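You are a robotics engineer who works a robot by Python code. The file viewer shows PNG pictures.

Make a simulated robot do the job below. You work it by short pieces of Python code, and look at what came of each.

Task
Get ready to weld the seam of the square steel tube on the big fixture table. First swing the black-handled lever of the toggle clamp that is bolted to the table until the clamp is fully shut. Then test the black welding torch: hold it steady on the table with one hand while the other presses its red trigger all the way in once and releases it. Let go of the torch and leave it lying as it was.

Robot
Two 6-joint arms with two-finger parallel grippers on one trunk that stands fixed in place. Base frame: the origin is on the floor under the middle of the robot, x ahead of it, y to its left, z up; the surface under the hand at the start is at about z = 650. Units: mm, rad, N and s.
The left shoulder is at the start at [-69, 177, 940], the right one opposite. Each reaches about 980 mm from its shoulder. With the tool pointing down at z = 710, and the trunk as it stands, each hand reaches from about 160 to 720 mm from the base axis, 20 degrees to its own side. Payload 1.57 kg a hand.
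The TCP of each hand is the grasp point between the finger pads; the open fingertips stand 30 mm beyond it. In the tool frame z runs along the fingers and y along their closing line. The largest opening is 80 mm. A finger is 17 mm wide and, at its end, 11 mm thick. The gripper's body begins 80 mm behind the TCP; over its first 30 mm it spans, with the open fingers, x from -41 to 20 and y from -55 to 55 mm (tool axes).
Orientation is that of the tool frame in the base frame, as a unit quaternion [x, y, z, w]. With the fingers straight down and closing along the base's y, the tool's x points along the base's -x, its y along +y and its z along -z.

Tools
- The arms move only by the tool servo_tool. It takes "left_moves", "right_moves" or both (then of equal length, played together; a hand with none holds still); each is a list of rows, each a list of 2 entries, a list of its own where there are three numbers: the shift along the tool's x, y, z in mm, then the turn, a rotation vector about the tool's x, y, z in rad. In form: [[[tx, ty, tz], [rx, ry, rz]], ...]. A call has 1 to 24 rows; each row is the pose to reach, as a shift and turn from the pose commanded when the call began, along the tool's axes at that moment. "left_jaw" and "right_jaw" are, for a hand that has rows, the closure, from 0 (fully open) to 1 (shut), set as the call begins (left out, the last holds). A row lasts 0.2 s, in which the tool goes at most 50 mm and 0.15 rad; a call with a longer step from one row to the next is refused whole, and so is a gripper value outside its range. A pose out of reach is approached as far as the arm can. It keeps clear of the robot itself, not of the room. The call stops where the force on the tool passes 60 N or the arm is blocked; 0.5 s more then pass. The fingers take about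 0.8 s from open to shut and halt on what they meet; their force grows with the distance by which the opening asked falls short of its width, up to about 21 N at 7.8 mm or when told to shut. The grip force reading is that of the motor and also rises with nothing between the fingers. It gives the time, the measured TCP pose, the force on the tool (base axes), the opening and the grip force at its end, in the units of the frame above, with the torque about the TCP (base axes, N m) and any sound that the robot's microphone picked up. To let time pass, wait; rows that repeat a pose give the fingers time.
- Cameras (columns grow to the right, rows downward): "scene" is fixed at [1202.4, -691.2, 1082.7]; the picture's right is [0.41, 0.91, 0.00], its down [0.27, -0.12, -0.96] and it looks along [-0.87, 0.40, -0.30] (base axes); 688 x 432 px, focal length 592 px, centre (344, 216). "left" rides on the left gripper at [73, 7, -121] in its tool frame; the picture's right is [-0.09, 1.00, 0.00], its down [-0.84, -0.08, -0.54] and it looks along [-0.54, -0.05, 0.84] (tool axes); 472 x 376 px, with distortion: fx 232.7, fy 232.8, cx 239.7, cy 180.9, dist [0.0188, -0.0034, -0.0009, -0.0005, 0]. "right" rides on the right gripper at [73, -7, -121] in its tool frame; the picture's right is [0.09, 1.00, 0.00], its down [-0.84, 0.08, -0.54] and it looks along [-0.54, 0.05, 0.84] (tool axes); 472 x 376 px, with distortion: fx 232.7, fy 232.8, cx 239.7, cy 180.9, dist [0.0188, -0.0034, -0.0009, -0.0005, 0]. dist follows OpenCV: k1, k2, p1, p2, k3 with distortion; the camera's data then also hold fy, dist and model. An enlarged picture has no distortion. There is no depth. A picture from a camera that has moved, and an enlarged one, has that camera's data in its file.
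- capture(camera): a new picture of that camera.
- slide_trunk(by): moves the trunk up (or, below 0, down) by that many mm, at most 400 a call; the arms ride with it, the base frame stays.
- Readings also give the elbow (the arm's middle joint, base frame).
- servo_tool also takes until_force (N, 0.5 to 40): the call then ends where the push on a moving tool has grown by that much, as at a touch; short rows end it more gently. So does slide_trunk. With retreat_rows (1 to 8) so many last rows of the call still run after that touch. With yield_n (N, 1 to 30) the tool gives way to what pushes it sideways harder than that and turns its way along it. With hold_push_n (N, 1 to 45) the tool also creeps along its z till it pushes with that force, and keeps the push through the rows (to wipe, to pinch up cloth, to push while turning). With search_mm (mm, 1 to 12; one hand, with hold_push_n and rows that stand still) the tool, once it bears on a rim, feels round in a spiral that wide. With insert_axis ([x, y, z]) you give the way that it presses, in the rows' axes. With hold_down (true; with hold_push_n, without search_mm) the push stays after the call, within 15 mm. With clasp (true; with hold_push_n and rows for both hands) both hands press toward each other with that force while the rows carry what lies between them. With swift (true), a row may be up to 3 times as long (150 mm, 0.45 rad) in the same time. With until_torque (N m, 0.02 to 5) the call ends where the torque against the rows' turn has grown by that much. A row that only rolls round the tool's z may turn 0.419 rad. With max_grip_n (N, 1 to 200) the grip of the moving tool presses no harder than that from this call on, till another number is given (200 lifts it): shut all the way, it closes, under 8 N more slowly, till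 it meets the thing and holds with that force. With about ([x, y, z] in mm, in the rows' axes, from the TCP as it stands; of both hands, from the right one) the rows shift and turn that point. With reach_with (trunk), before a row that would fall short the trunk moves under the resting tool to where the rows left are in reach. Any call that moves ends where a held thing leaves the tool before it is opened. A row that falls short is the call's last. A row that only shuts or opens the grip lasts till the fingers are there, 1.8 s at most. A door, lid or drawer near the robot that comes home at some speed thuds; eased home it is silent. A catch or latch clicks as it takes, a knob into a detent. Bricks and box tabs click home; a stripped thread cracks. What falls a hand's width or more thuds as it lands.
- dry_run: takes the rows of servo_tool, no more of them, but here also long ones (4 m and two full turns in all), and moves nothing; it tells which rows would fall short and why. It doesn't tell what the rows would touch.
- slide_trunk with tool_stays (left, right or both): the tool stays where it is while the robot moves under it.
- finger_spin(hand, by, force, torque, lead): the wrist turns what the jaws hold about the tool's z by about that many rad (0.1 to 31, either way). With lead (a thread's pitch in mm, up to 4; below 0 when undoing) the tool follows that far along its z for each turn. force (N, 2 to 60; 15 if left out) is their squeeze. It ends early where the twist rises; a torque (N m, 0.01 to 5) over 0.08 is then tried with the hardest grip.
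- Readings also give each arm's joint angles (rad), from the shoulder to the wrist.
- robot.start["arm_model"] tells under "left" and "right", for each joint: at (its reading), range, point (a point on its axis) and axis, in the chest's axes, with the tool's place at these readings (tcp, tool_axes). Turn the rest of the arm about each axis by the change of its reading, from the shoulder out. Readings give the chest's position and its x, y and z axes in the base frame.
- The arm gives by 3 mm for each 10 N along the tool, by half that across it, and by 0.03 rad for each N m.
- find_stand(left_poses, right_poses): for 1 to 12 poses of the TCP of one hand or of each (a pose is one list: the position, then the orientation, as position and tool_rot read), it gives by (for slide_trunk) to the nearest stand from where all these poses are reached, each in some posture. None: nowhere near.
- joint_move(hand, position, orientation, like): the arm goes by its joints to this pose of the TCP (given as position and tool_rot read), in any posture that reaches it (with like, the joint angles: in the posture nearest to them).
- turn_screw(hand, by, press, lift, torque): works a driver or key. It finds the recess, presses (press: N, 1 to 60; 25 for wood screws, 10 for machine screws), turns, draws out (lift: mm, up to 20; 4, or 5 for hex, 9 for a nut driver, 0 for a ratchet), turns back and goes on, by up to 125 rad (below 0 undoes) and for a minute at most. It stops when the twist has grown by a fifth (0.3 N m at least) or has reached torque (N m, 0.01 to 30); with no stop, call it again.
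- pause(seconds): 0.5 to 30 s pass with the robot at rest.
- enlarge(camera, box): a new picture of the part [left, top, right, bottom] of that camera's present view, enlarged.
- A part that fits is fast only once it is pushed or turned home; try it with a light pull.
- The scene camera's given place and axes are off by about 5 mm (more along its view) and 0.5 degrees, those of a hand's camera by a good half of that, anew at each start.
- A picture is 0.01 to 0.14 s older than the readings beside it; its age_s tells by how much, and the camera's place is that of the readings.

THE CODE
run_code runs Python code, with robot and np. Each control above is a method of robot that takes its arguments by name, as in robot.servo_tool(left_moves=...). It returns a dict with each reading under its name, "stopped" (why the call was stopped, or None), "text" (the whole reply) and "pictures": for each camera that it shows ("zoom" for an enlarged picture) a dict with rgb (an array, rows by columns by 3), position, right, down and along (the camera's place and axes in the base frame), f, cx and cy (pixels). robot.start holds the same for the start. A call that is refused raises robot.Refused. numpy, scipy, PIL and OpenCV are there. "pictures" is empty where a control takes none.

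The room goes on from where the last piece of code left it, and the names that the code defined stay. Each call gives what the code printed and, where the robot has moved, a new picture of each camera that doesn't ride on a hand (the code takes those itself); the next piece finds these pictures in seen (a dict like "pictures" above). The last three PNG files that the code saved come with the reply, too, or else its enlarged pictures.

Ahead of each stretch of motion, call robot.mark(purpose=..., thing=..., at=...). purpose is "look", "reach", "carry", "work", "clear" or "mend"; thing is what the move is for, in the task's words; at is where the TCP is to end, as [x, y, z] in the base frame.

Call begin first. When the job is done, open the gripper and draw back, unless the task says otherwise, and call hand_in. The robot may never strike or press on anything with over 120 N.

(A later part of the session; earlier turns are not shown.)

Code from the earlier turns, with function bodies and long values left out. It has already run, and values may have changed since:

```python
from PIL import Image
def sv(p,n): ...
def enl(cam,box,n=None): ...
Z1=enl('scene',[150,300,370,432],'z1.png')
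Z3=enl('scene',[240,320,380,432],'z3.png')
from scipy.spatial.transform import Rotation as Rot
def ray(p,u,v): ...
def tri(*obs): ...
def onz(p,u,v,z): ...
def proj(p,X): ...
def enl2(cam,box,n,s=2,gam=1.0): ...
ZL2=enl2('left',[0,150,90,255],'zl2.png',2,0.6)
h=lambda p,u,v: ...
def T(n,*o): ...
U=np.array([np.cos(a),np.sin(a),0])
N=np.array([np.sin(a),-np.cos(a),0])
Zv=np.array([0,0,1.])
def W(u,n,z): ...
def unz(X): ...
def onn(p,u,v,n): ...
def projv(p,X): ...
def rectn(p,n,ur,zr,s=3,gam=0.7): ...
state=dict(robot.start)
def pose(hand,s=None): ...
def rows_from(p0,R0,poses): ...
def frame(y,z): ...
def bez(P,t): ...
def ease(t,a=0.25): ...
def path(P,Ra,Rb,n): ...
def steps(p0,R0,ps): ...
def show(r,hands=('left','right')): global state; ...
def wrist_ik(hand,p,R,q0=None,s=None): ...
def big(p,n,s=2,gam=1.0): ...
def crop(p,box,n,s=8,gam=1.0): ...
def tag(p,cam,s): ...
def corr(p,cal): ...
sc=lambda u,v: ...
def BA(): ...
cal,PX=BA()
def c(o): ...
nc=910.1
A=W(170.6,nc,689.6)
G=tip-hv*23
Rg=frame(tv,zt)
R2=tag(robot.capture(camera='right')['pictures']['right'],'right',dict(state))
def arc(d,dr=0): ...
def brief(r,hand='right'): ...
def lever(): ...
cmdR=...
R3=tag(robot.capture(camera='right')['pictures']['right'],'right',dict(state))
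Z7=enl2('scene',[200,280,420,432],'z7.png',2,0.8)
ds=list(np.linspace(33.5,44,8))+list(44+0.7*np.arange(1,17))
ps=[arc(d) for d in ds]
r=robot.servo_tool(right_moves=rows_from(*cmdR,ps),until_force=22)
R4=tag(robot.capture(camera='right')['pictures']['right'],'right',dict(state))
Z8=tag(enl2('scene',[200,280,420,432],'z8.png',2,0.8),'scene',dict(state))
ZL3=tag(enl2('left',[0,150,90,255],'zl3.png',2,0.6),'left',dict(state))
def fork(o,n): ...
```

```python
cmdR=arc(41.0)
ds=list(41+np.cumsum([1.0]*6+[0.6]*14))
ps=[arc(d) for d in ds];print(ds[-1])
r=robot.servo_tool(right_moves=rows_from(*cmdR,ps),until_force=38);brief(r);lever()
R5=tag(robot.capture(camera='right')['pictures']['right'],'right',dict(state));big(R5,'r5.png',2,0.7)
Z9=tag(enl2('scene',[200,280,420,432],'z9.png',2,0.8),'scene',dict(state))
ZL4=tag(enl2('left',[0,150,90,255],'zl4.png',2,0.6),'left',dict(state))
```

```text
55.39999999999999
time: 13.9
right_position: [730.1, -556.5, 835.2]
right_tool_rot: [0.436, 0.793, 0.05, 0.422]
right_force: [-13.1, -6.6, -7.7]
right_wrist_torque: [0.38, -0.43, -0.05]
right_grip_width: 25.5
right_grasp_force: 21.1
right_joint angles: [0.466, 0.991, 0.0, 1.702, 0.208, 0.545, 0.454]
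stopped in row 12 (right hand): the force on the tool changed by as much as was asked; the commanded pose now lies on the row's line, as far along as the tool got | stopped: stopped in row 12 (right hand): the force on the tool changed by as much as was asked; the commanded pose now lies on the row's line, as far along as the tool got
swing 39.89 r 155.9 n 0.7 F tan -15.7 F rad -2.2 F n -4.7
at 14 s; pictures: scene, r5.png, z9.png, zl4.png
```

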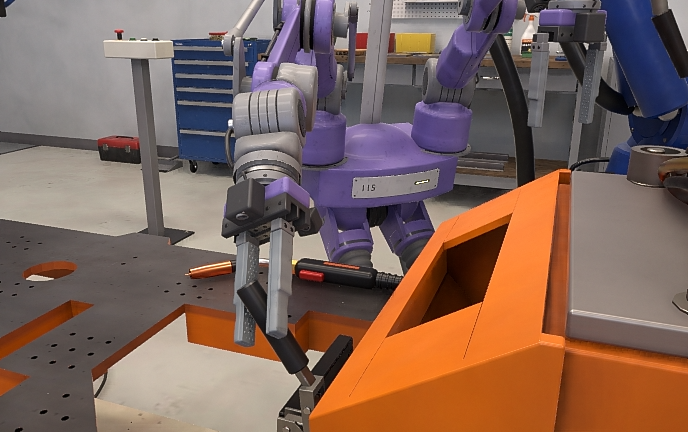

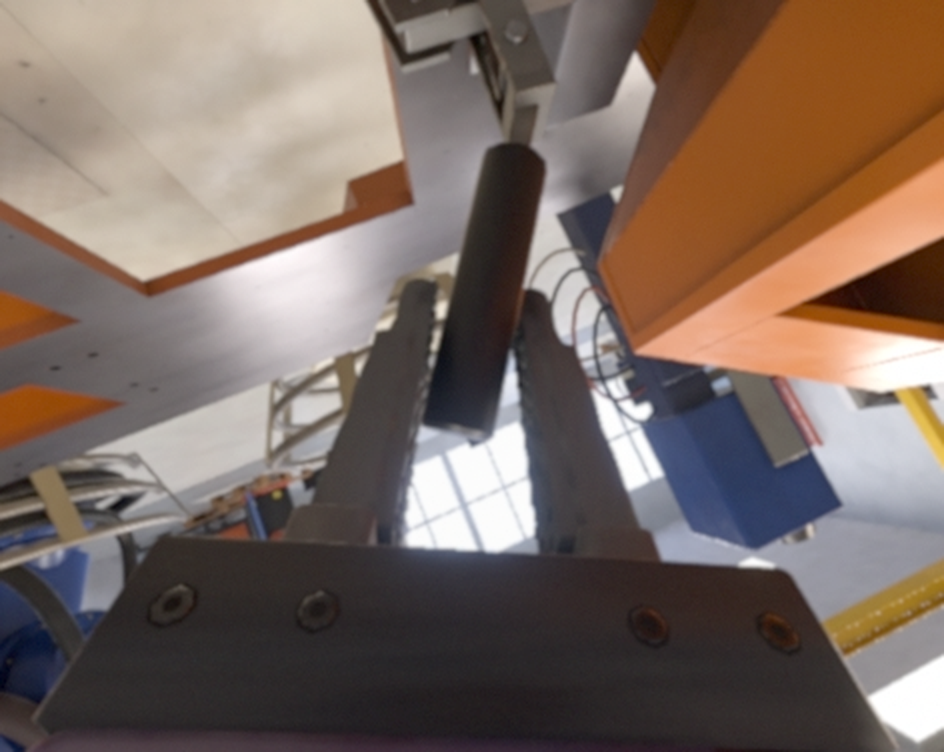

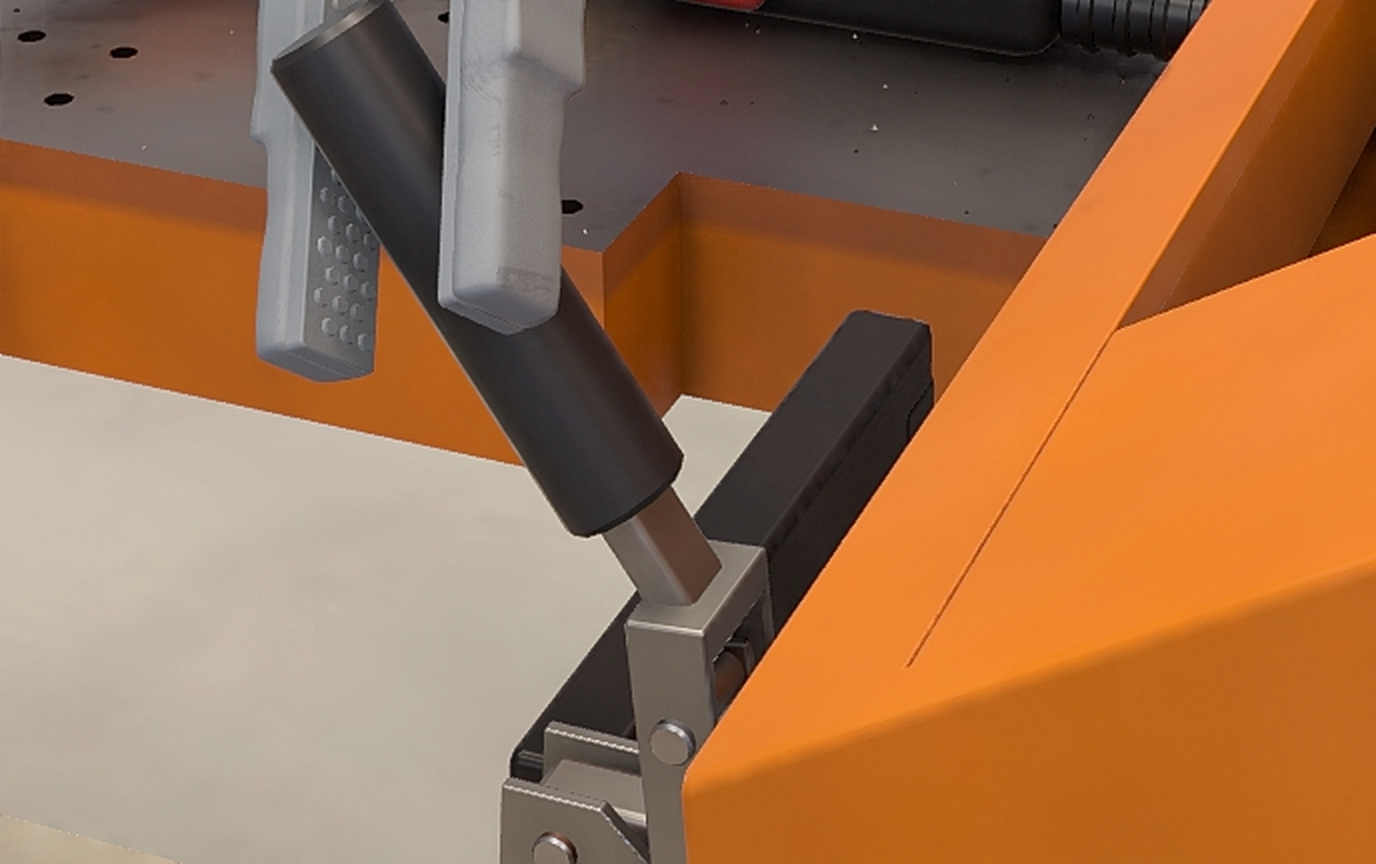

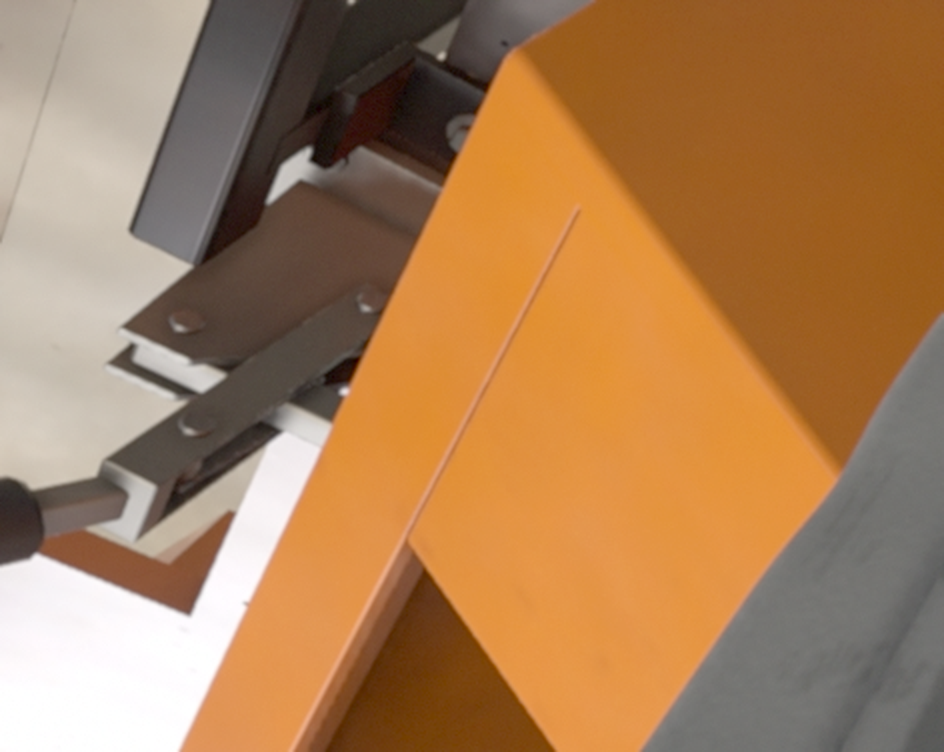

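```python
print(r['text'])
print('now far',fork(h(Z9,671,743),924.6))
for P_ in (R2,R3,R4,R5):
    s=P_['st'];p,R=pose('right',s)
    print(unz(p),np.degrees(unz((R*Rg.inv()).as_rotvec())),unz(np.array(s['right_force'])),unz(np.array(s['right_wrist_torque'])),'cam',unz(P_['position']),'wrist',unz(p-R.apply([0,0,220])))
Z10=enl2('scene',[160,90,460,400],'z10.png',2,0.8)
ZR7=tag(enl2('right',[170,0,330,128],'zr7.png',2,0.6),'right',dict(state))
L1=tag(robot.capture(camera='left')['pictures']['left'],'left',dict(state));big(L1,'l1.png',2,0.7)
```

```text
time: 13.9
left_position: [579.0, -79.4, 977.0]
left_tool_rot: [-0.001, 1.0, 0.001, 0.0]
left_force: [0.1, -0.1, -0.1]
left_wrist_torque: [0.01, -0.02, -0.05]
left_grip_width: 79.8
left_grasp_force: 0.0
left_joint angles: [-0.405, 0.885, 0.0, 1.086, -0.068, 1.412, 0.41]
left_elbow: [209.2, 72.1, 1112.1]
right_position: [730.1, -556.5, 835.2]
right_tool_rot: [0.436, 0.793, 0.05, 0.422]
right_force: [-13.1, -6.6, -7.7]
right_wrist_torque: [0.38, -0.43, -0.05]
right_grip_width: 25.5
right_grasp_force: 21.1
right_joint angles: [0.466, 0.991, 0.0, 1.702, 0.208, 0.545, 0.454]
right_elbow: [216.6, -303.7, 1078.9]
right joints allow a turn about the tool's z of: [2.443, -3.491]
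trunk travel left (down, up): [-224.0, 104.0]
chest position: [-99.4, -1.2, 945.7]
chest axes: [[0.9851, 0.0003, -0.172], [0.0, 1.0, 0.0014], [0.172, -0.0014, 0.9851]]
stopped in row 12 (right hand): the force on the tool changed by as much as was asked; the commanded pose now lies on the row's line, as far along as the tool got
now far (array([-5.386, 14.5  , 60.253]), np.float64(95.10848229547047))
[ 34.275 909.885 767.8  ] [ 0.141 -0.2   -0.056] [ 0.145 -0.423  0.4  ] [0.035 0.007 0.   ] cam [ -1.44  772.672 769.4  ] wrist [-115.693  754.275  808.969]
[ 92.332 909.755 826.4  ] [ -0.171 -32.01   -0.329] [-1.214  1.333  0.4  ] [ 0.042  0.071 -0.07 ] cam [ 65.728 773.824 846.9  ] wrist [-13.018 753.204 939.505]
[113.336 909.585 836.   ] [  0.425 -40.929  -0.511] [-5.435 -1.108 -2.2  ] [-0.031  0.311 -0.15 ] cam [ 89.201 774.312 860.3  ] wrist [ 27.856 753.581 965.445]
[114.81 910.8  835.2 ] [  1.255 -48.403  -1.501] [-13.889  -4.718  -7.7  ] [-0.04   0.572 -0.05 ] cam [ 97.911 772.903 863.7  ] wrist [ 50.15  754.348 975.706]
at 14 s; pictures: z10.png, zr7.png, l1.png
```

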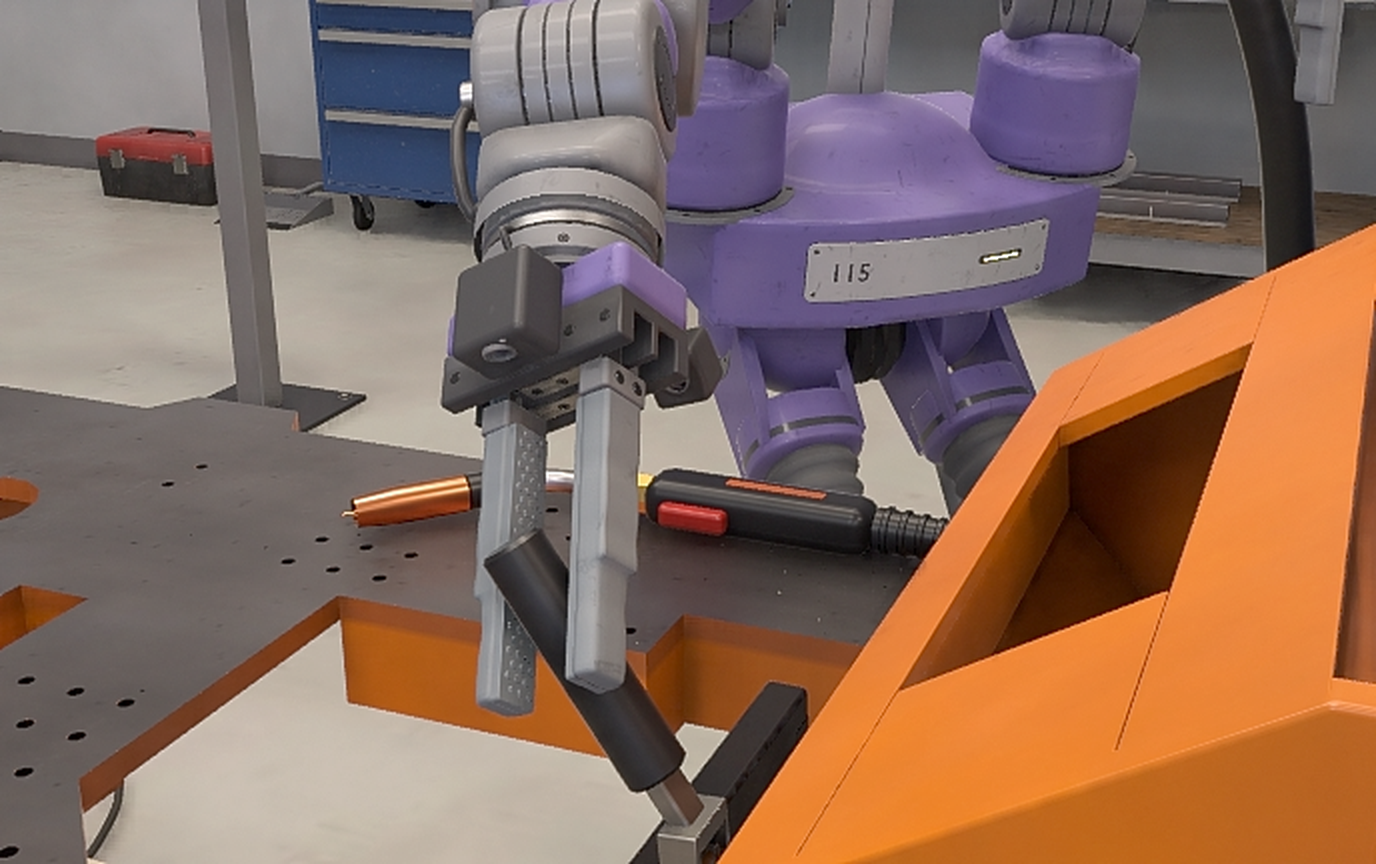

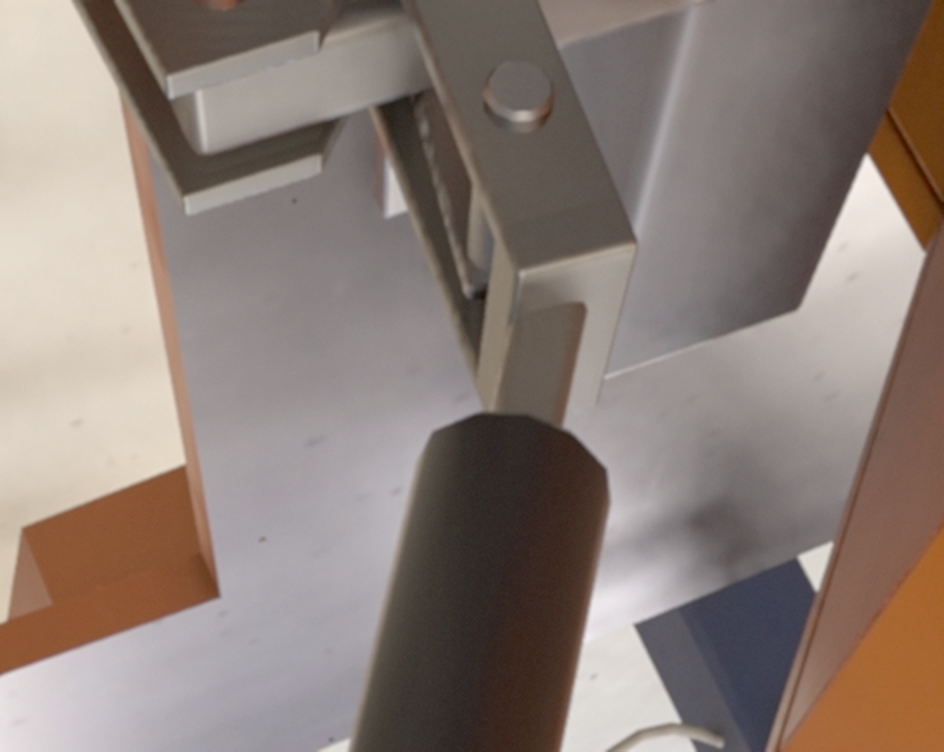

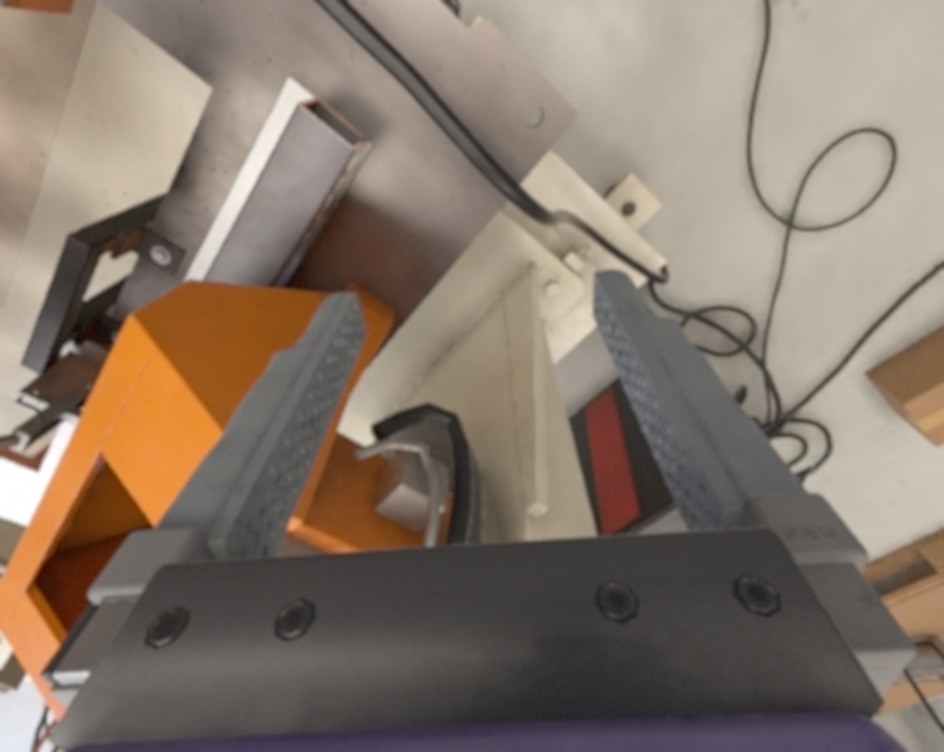

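```python
def lev():
    p,R=pose('right');v=unz(p)-unz(A);v0=unz(G)-unz(A)
    ang=np.arctan2(v[2],v[0]);f=unz(np.array(state['right_force']))
    return np.degrees(np.arctan2(v0[2],v0[0])-ang),-(f[0]*np.sin(ang)-f[2]*np.cos(ang)),ang
def upd(r): state.update({k:v for k,v in r.items() if k!='pictures'})
log=[]
for i in range(6):
    sw,ft,ang=lev();ang-=np.radians(2)
    if ft>49: break
    t=np.sin(ang)*U-np.cos(ang)*Zv;R=pose('right')[1]
    d=6 if ft<30 else (4 if ft<42 else 2.5)
    r=robot.servo_tool(right_moves=[[list(map(float,R.inv().apply(t*d*k/2))),[0,0,0]] for k in (1,2)]);upd(r)
    print(d,state['right_grip_width'],unz(np.array(state['right_wrist_torque']))[1].round(2),r['stopped'],[l for l in r['text'].split('\n') if 'sound' in l or 'heard' in l or 'click' in l],end=' ');lever()
    if r['stopped'] or lev()[1]<ft-6 or lev()[0]>45: break
Z11=tag(enl2('scene',[200,280,420,432],'z11.png',2,0.8),'scene',dict(state))
```

```text
6 25.4 0.42 None [] swing 40.53 r 155.9 n -0.3 F tan -26.6 F rad -5.6 F n -8.7
6 25.3 0.47 None [] swing 41.2 r 155.6 n 0.9 F tan -35.9 F rad -7.2 F n -11.0
4 25.0 0.48 None [] swing 41.23 r 156.4 n 0.7 F tan -40.5 F rad -4.6 F n -8.2
4 29.1 0.46 None [] swing 42.55 r 155.1 n 0.9 F tan -42.2 F rad -5.4 F n -11.5
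2.5 35.8 0.43 None [] swing 43.72 r 156.7 n 1.3 F tan -41.6 F rad -5.8 F n -11.5
4 42.1 0.42 None [] swing 44.72 r 158.2 n 1.7 F tan -42.1 F rad -4.2 F n -8.3
at 18 s; pictures: scene, z11.png
```

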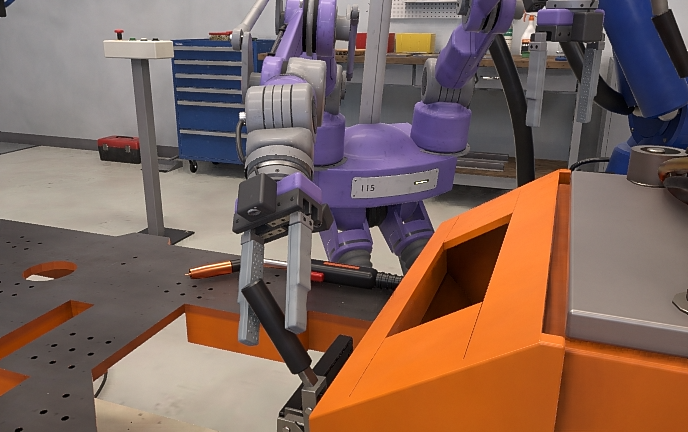

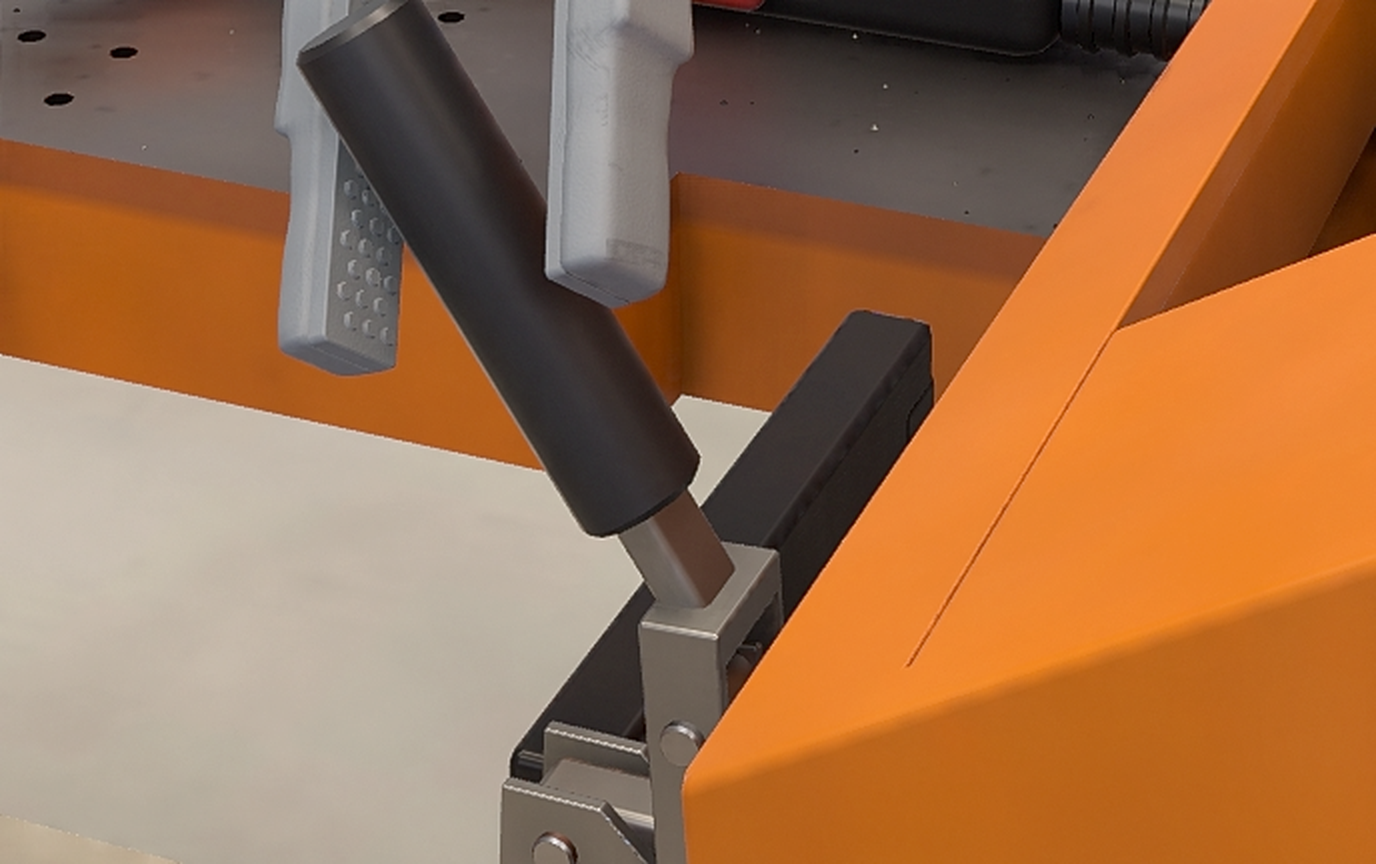

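```python
print('now far',fork(h(Z11,680,745),924.6))
print('C far',fork((Z3,301,346),919.0),'C near',unz(PX['C'])-unz(A))
ZR8=tag(enl2('right',[170,0,280,88],'zr8.png',2,0.6),'right',dict(state))
ZL5=tag(enl2('left',[70,20,220,150],'zl5.png',2,0.8),'left',dict(state))
Image.fromarray(np.hstack([rectn(corr(ZL2,cal),904,(100,230),(670,840),5),rectn(corr(Z3,cal),916,(100,230),(670,840),5)])).save('a.png')
```

```text
now far (array([-3.853, 14.5  , 60.277]), np.float64(93.65720042667743))
C far (array([-15.869,   8.9  ,  54.761]), np.float64(106.16113975110142)) C near [-15.57   -8.848  55.563]
at 20 s; pictures: zr8.png, zl5.png, a.png
```

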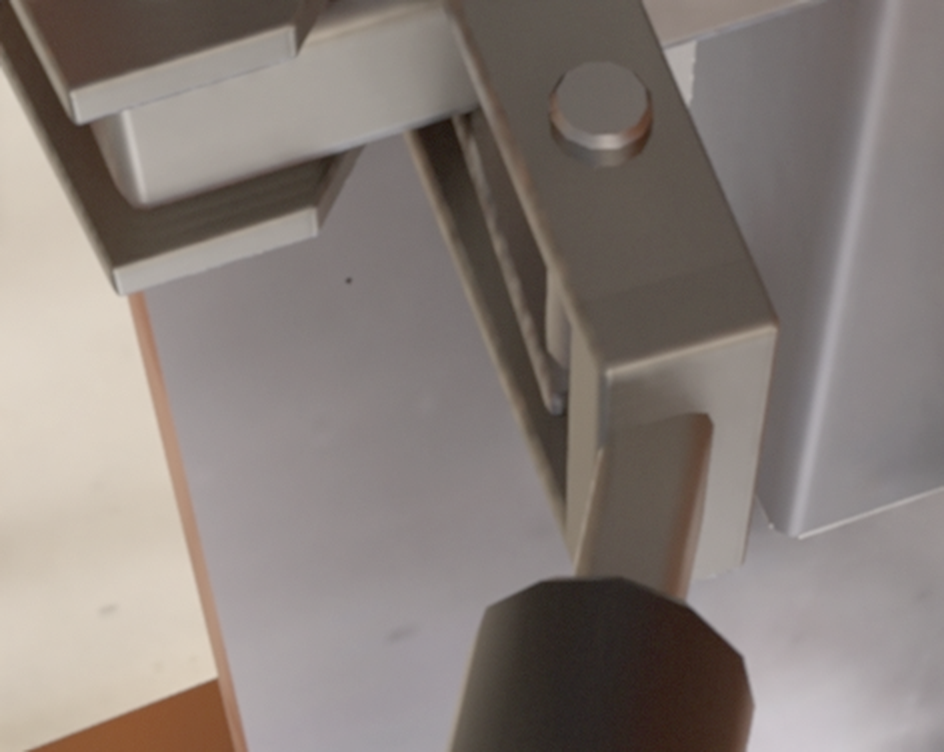

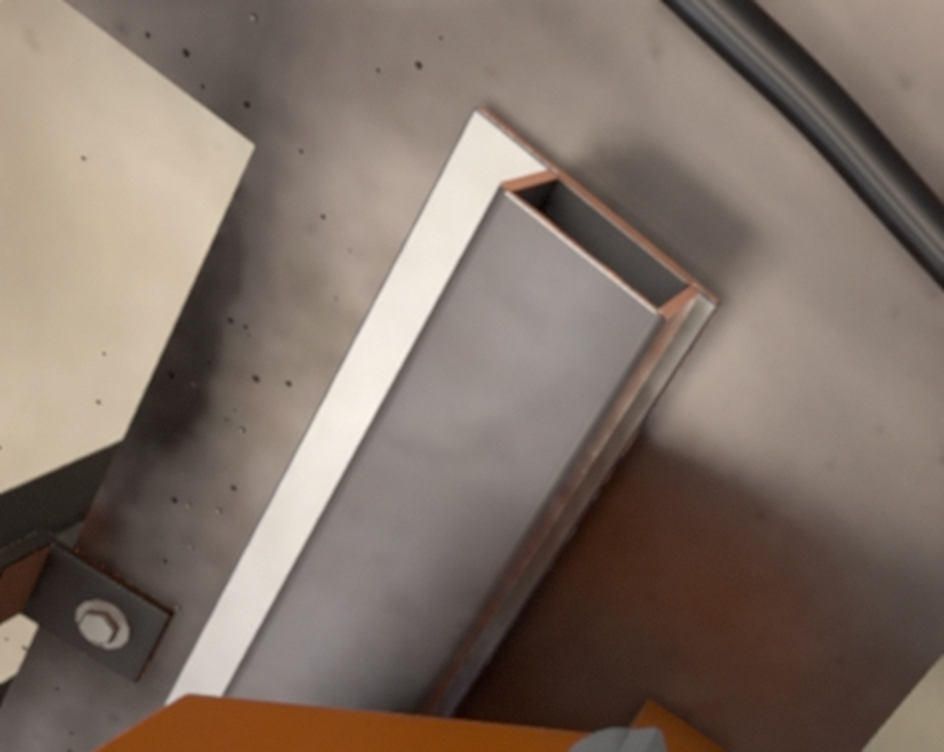

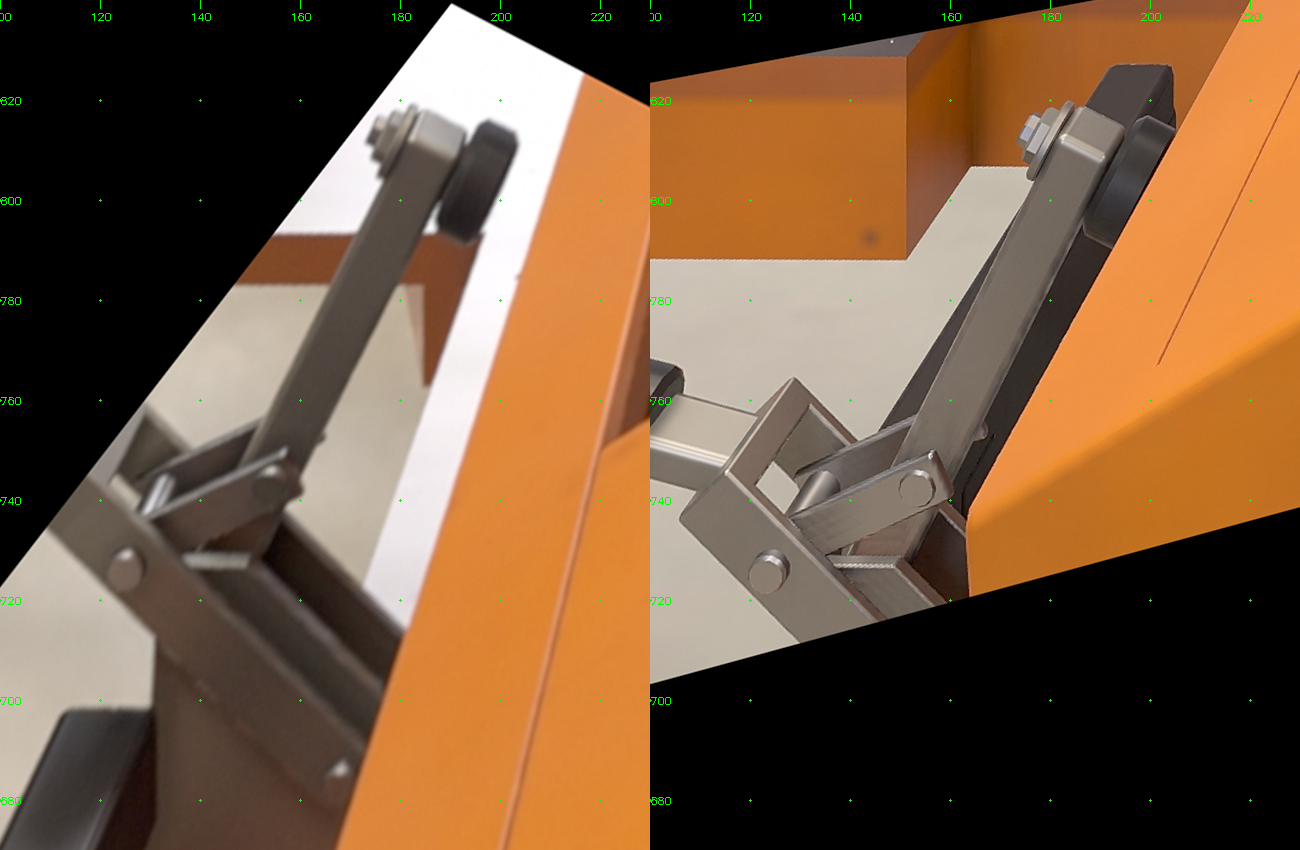

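```python
def ang2(p,a,b,n):
    X=unz(onn(*c(h(p,*a)),n));Y=unz(onn(*c(h(p,*b)),n));return X,Y,np.degrees(np.arctan2(Y[2]-X[2],Y[0]-X[0])).round(2)
print('link',ang2(ZR8,(455,122),(549,397),917.5))
print('fork far',ang2(ZR8,(403,132),(566,535),922.5))
print('fork near front',ang2(ZR8,(643,2),(778,322),897.6))
print('arm',ang2(ZR8,(145,206),(440,122),915))
print('base top',ang2(ZR8,(123,295),(316,235),919))
print('prev link',ang2(ZR7,(413,97),(467,288),917.5))
print('prev fork',ang2(ZR7,(368,108),(477,375),922.5))
print('prev arm',ang2(ZR7,(204,152),(410,96),915))
print('prev base top',ang2(ZR7,(188,213),(321,172),919))
for nm,uv,z in (('plate c',(480,110),655),('plate c2',(716,303),655),('tube b1',(556,172),655),('tube b2',(695,287),655)):
    print(nm,unz(onz(*c(h(ZL5,*uv)),z)))
n_end=unz(onz(*c(h(ZL5,556,172)),655))[1]
for uv in ((503,188),(663,318)): print(unz(onn(*c(h(ZL5,*uv)),n_end)))
Image.fromarray(np.hstack([rectn(corr(ZR7,cal),917,(120,220),(690,790),7),rectn(corr(ZR8,cal),917,(120,220),(690,790),7)])).save('a.png')
Image.fromarray(np.hstack([rectn(corr(ZL2,cal),910,(150,220),(770,830),9),rectn(corr(Z3,cal),910,(150,220),(770,830),9)])).save('b.png')
```

```text
link (array([163.682, 917.5  , 725.32 ]), array([160.889, 917.5  , 752.906]), np.float64(95.78))
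fork far (array([160.878, 922.5  , 719.648]), array([158.863, 922.5  , 761.628]), np.float64(92.75))
fork near front (array([173.351, 897.6  , 740.469]), array([171.628, 897.6  , 769.227]), np.float64(93.43))
arm (array([136.212, 915.   , 726.469]), array([161.626, 915.   , 727.397]), np.float64(2.09))
base top (array([132.211, 919.   , 729.942]), array([149.175, 919.   , 730.167]), np.float64(0.76))
prev link (array([165.517, 917.5  , 723.219]), array([160.795, 917.5  , 750.891]), np.float64(99.68))
prev fork (array([161.707, 922.5  , 717.932]), array([159.1  , 922.5  , 758.869]), np.float64(93.64))
prev arm (array([137.64 , 915.   , 724.006]), array([164.088, 915.   , 725.353]), np.float64(2.92))
prev base top (array([133.661, 919.   , 727.66 ]), array([151.134, 919.   , 727.967]), np.float64(1.01))
plate c [196.63  516.238 655.   ]
plate c2 [274.005 516.769 655.   ]
tube b1 [220.381 516.367 655.   ]
tube b2 [266.844 516.99  655.   ]
[221.002 516.367 704.776]
[268.553 516.367 707.462]
at 20 s; pictures: a.png, b.png
```

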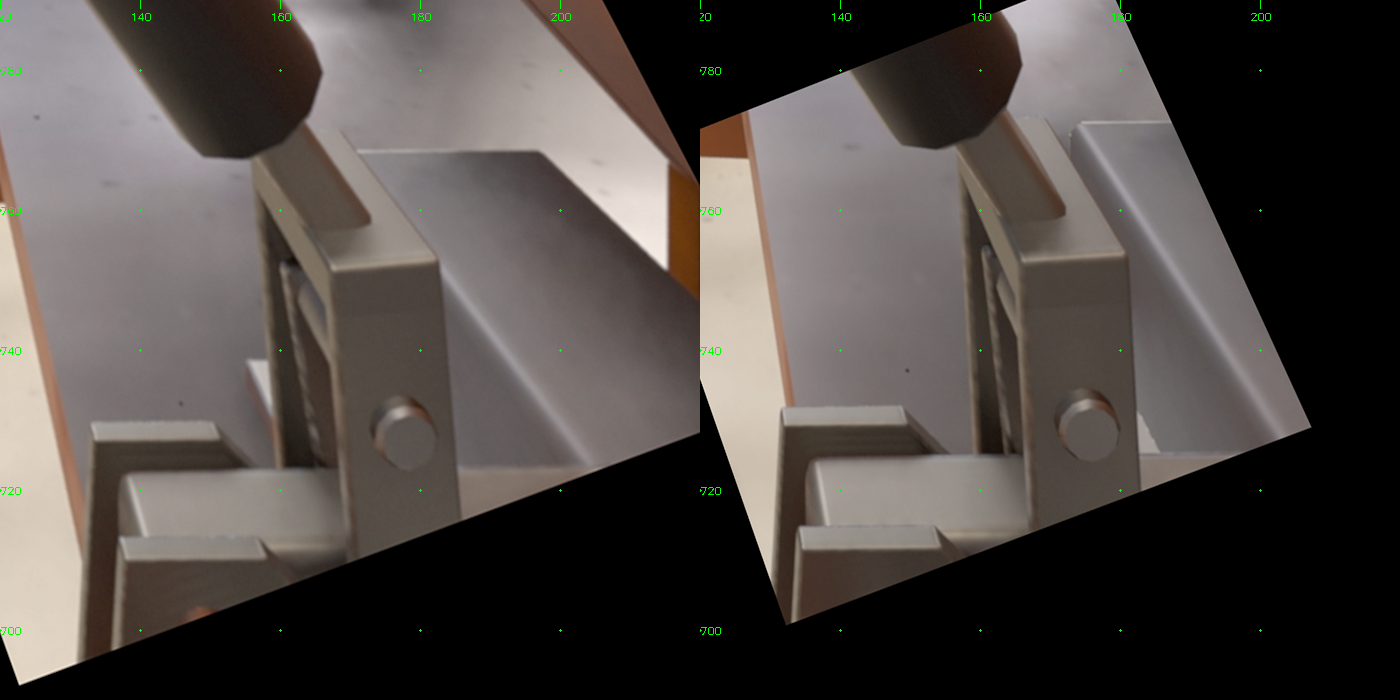

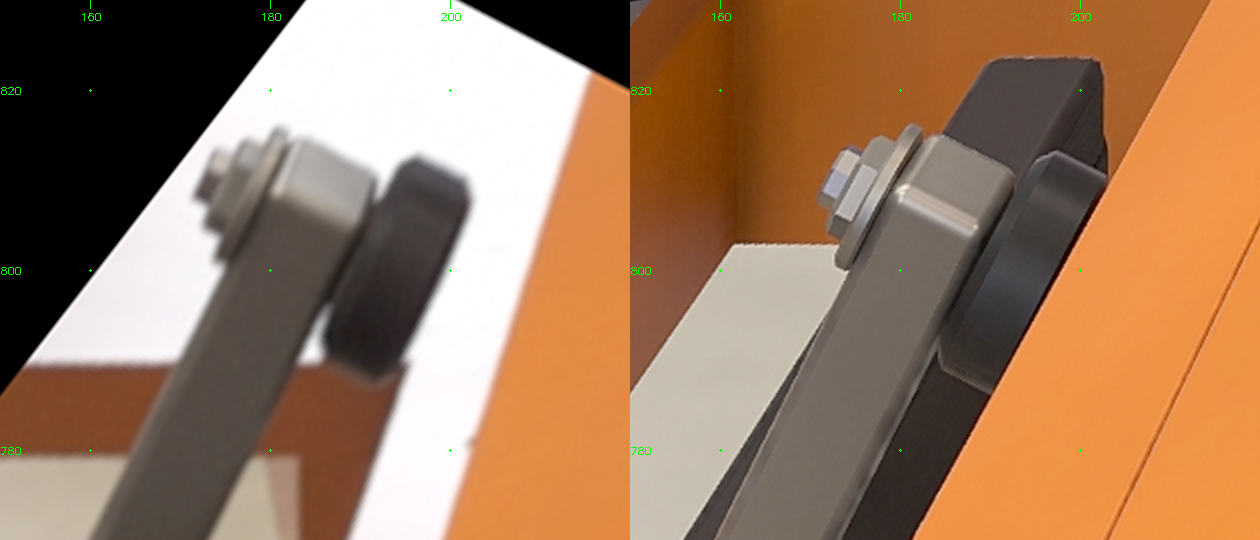

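```python
p,R=pose('right');print(unz(R.apply([0,1,0])),R.inv().apply(state['right_force']))
def eff(): return lev()[0]-(state['right_grip_width']-25.5)/2/2.73
print(eff())
for d,dr in ((5,-5),(15,-1),(4,0),(2.5,0),(2,0)):
    sw,ft,ang=lev();ang-=d/2/157
    if np.linalg.norm(state['right_force'])>53: break
    t=np.sin(ang)*U-np.cos(ang)*Zv;rv=np.cos(ang)*U+np.sin(ang)*Zv;R=pose('right')[1]
    n=max(2,int(d/3))
    r=robot.servo_tool(right_moves=[[list(map(float,R.inv().apply((t*d+rv*dr)*k/n))),[0,0,0]] for k in range(1,n+1)]);upd(r)
    print(d,state['right_grip_width'],round(eff(),2),unz(np.array(state['right_wrist_torque']))[1].round(2),r['stopped'],[l for l in r['text'].split('\n') if 'sound' in l or 'heard' in l or 'click' in l],end=' ');lever()
    if r['stopped'] or lev()[1]<ft-8 or eff()>44: break
Z12=tag(enl2('scene',[200,280,420,432],'z12.png',2,0.8),'scene',dict(state))
```

```text
[0.897 0.043 0.441] [  2.242 -42.531  -6.904]
41.678687183540966
5 48.4 42.14 0.17 None [] swing 46.33 r 156.2 n 1.5 F tan -43.0 F rad 2.0 F n -7.4
15 75.7 42.58 -0.04 None [] swing 51.78 r 156.3 n -0.0 F tan -42.9 F rad -1.9 F n -8.7
4 80.0 43.02 0.05 None [] swing 53.0 r 155.7 n 0.0 F tan -46.1 F rad -4.8 F n -9.1
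2.5 80.0 43.18 0.01 None [] swing 53.16 r 155.7 n -0.1 F tan -45.5 F rad -4.3 F n -8.7
2 63.2 48.02 0.07 None [] swing 54.93 r 154.6 n 0.6 F tan -42.1 F rad -5.0 F n -12.4
at 27 s; pictures: scene, z12.png
```

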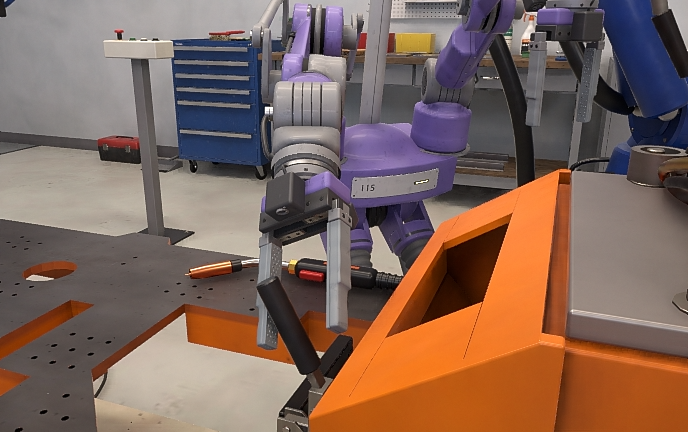

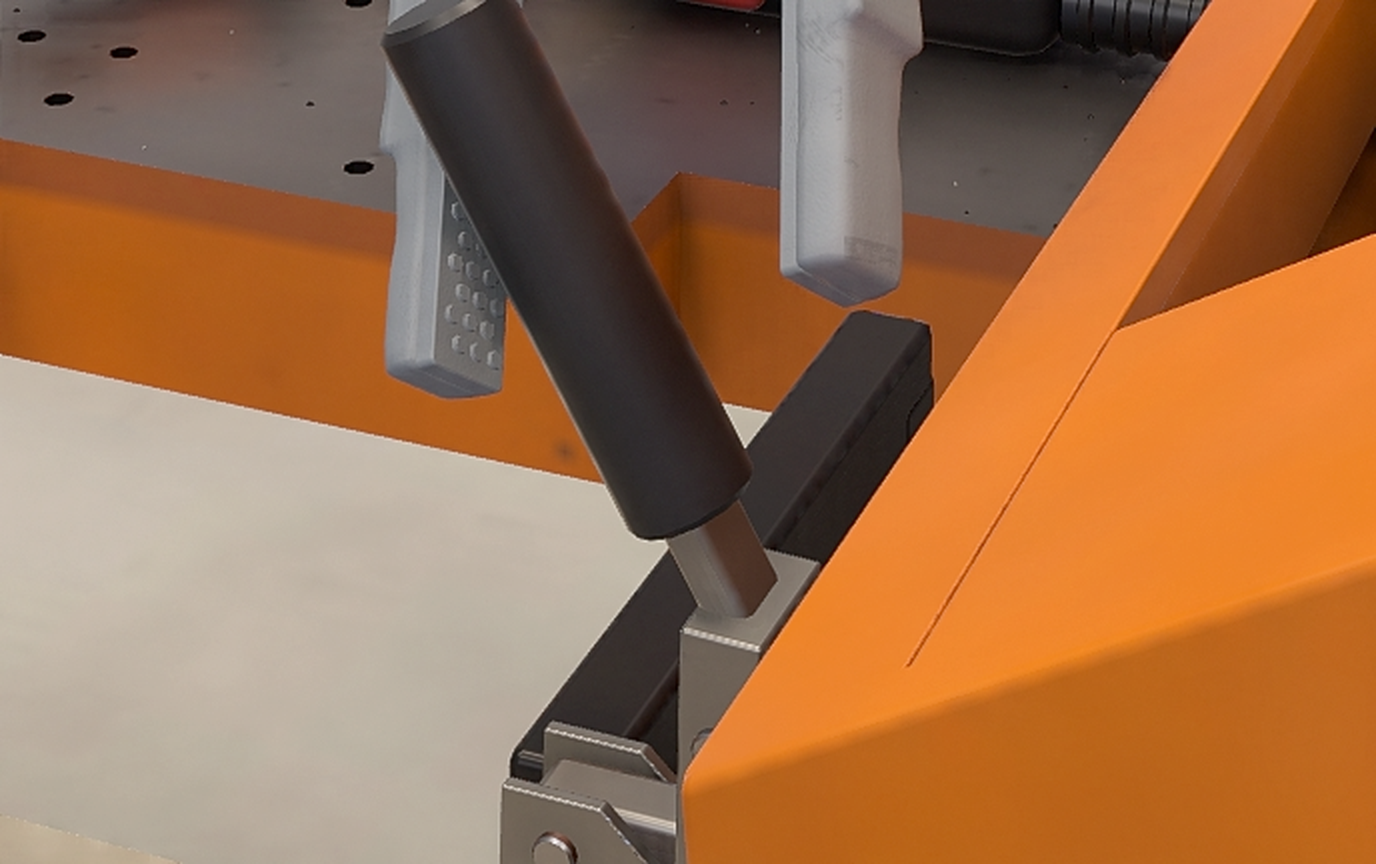

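```python
def tipang(o):
    v=unz(onn(*c(o),nc))-unz(A);return np.degrees(np.arctan2(v[2],v[0]))
ref=tipang(h(Z11,297,58))-93.66
print('fork under load',tipang(h(Z12,382,40))-ref)
p,R=pose('right')
robot.mark(purpose='clear',thing='black-handled lever of the toggle clamp',at=[float(x) for x in p+R.apply([0,-18,-95])])
ys=[-4,-12,-22,-31,-37,-39,-40,-40,-40,-40];zs=[0,-0.5,-2,-6,-16,-34,-56,-76,-90,-95]
r=robot.servo_tool(right_moves=[[[0,y,z],[0,0,0]] for y,z in zip(ys,zs)],right_jaw=0.2);brief(r)
Z13=tag(enl2('scene',[200,280,420,432],'z13.png',2,0.8),'scene',dict(state))
R6=tag(robot.capture(camera='right')['pictures']['right'],'right',dict(state));big(R6,'r6.png',2,0.7)
ZL6=tag(enl2('left',[0,150,90,255],'zl6.png',2,0.6),'left',dict(state))
```

```text
fork under load 88.35253496034814
time: 29.1
right_position: [678.1, -510.8, 887.1]
right_tool_rot: [0.432, 0.797, 0.044, 0.42]
right_force: [-0.1, 0.2, 0.2]
right_wrist_torque: [-0.01, 0.0, -0.05]
right_grip_width: 63.5
right_grasp_force: 0.0
right_joint angles: [0.443, 0.696, 0.0, 1.808, 0.159, 0.545, 0.492] | stopped: None
at 29 s; pictures: scene, z13.png, r6.png, zl6.png
```

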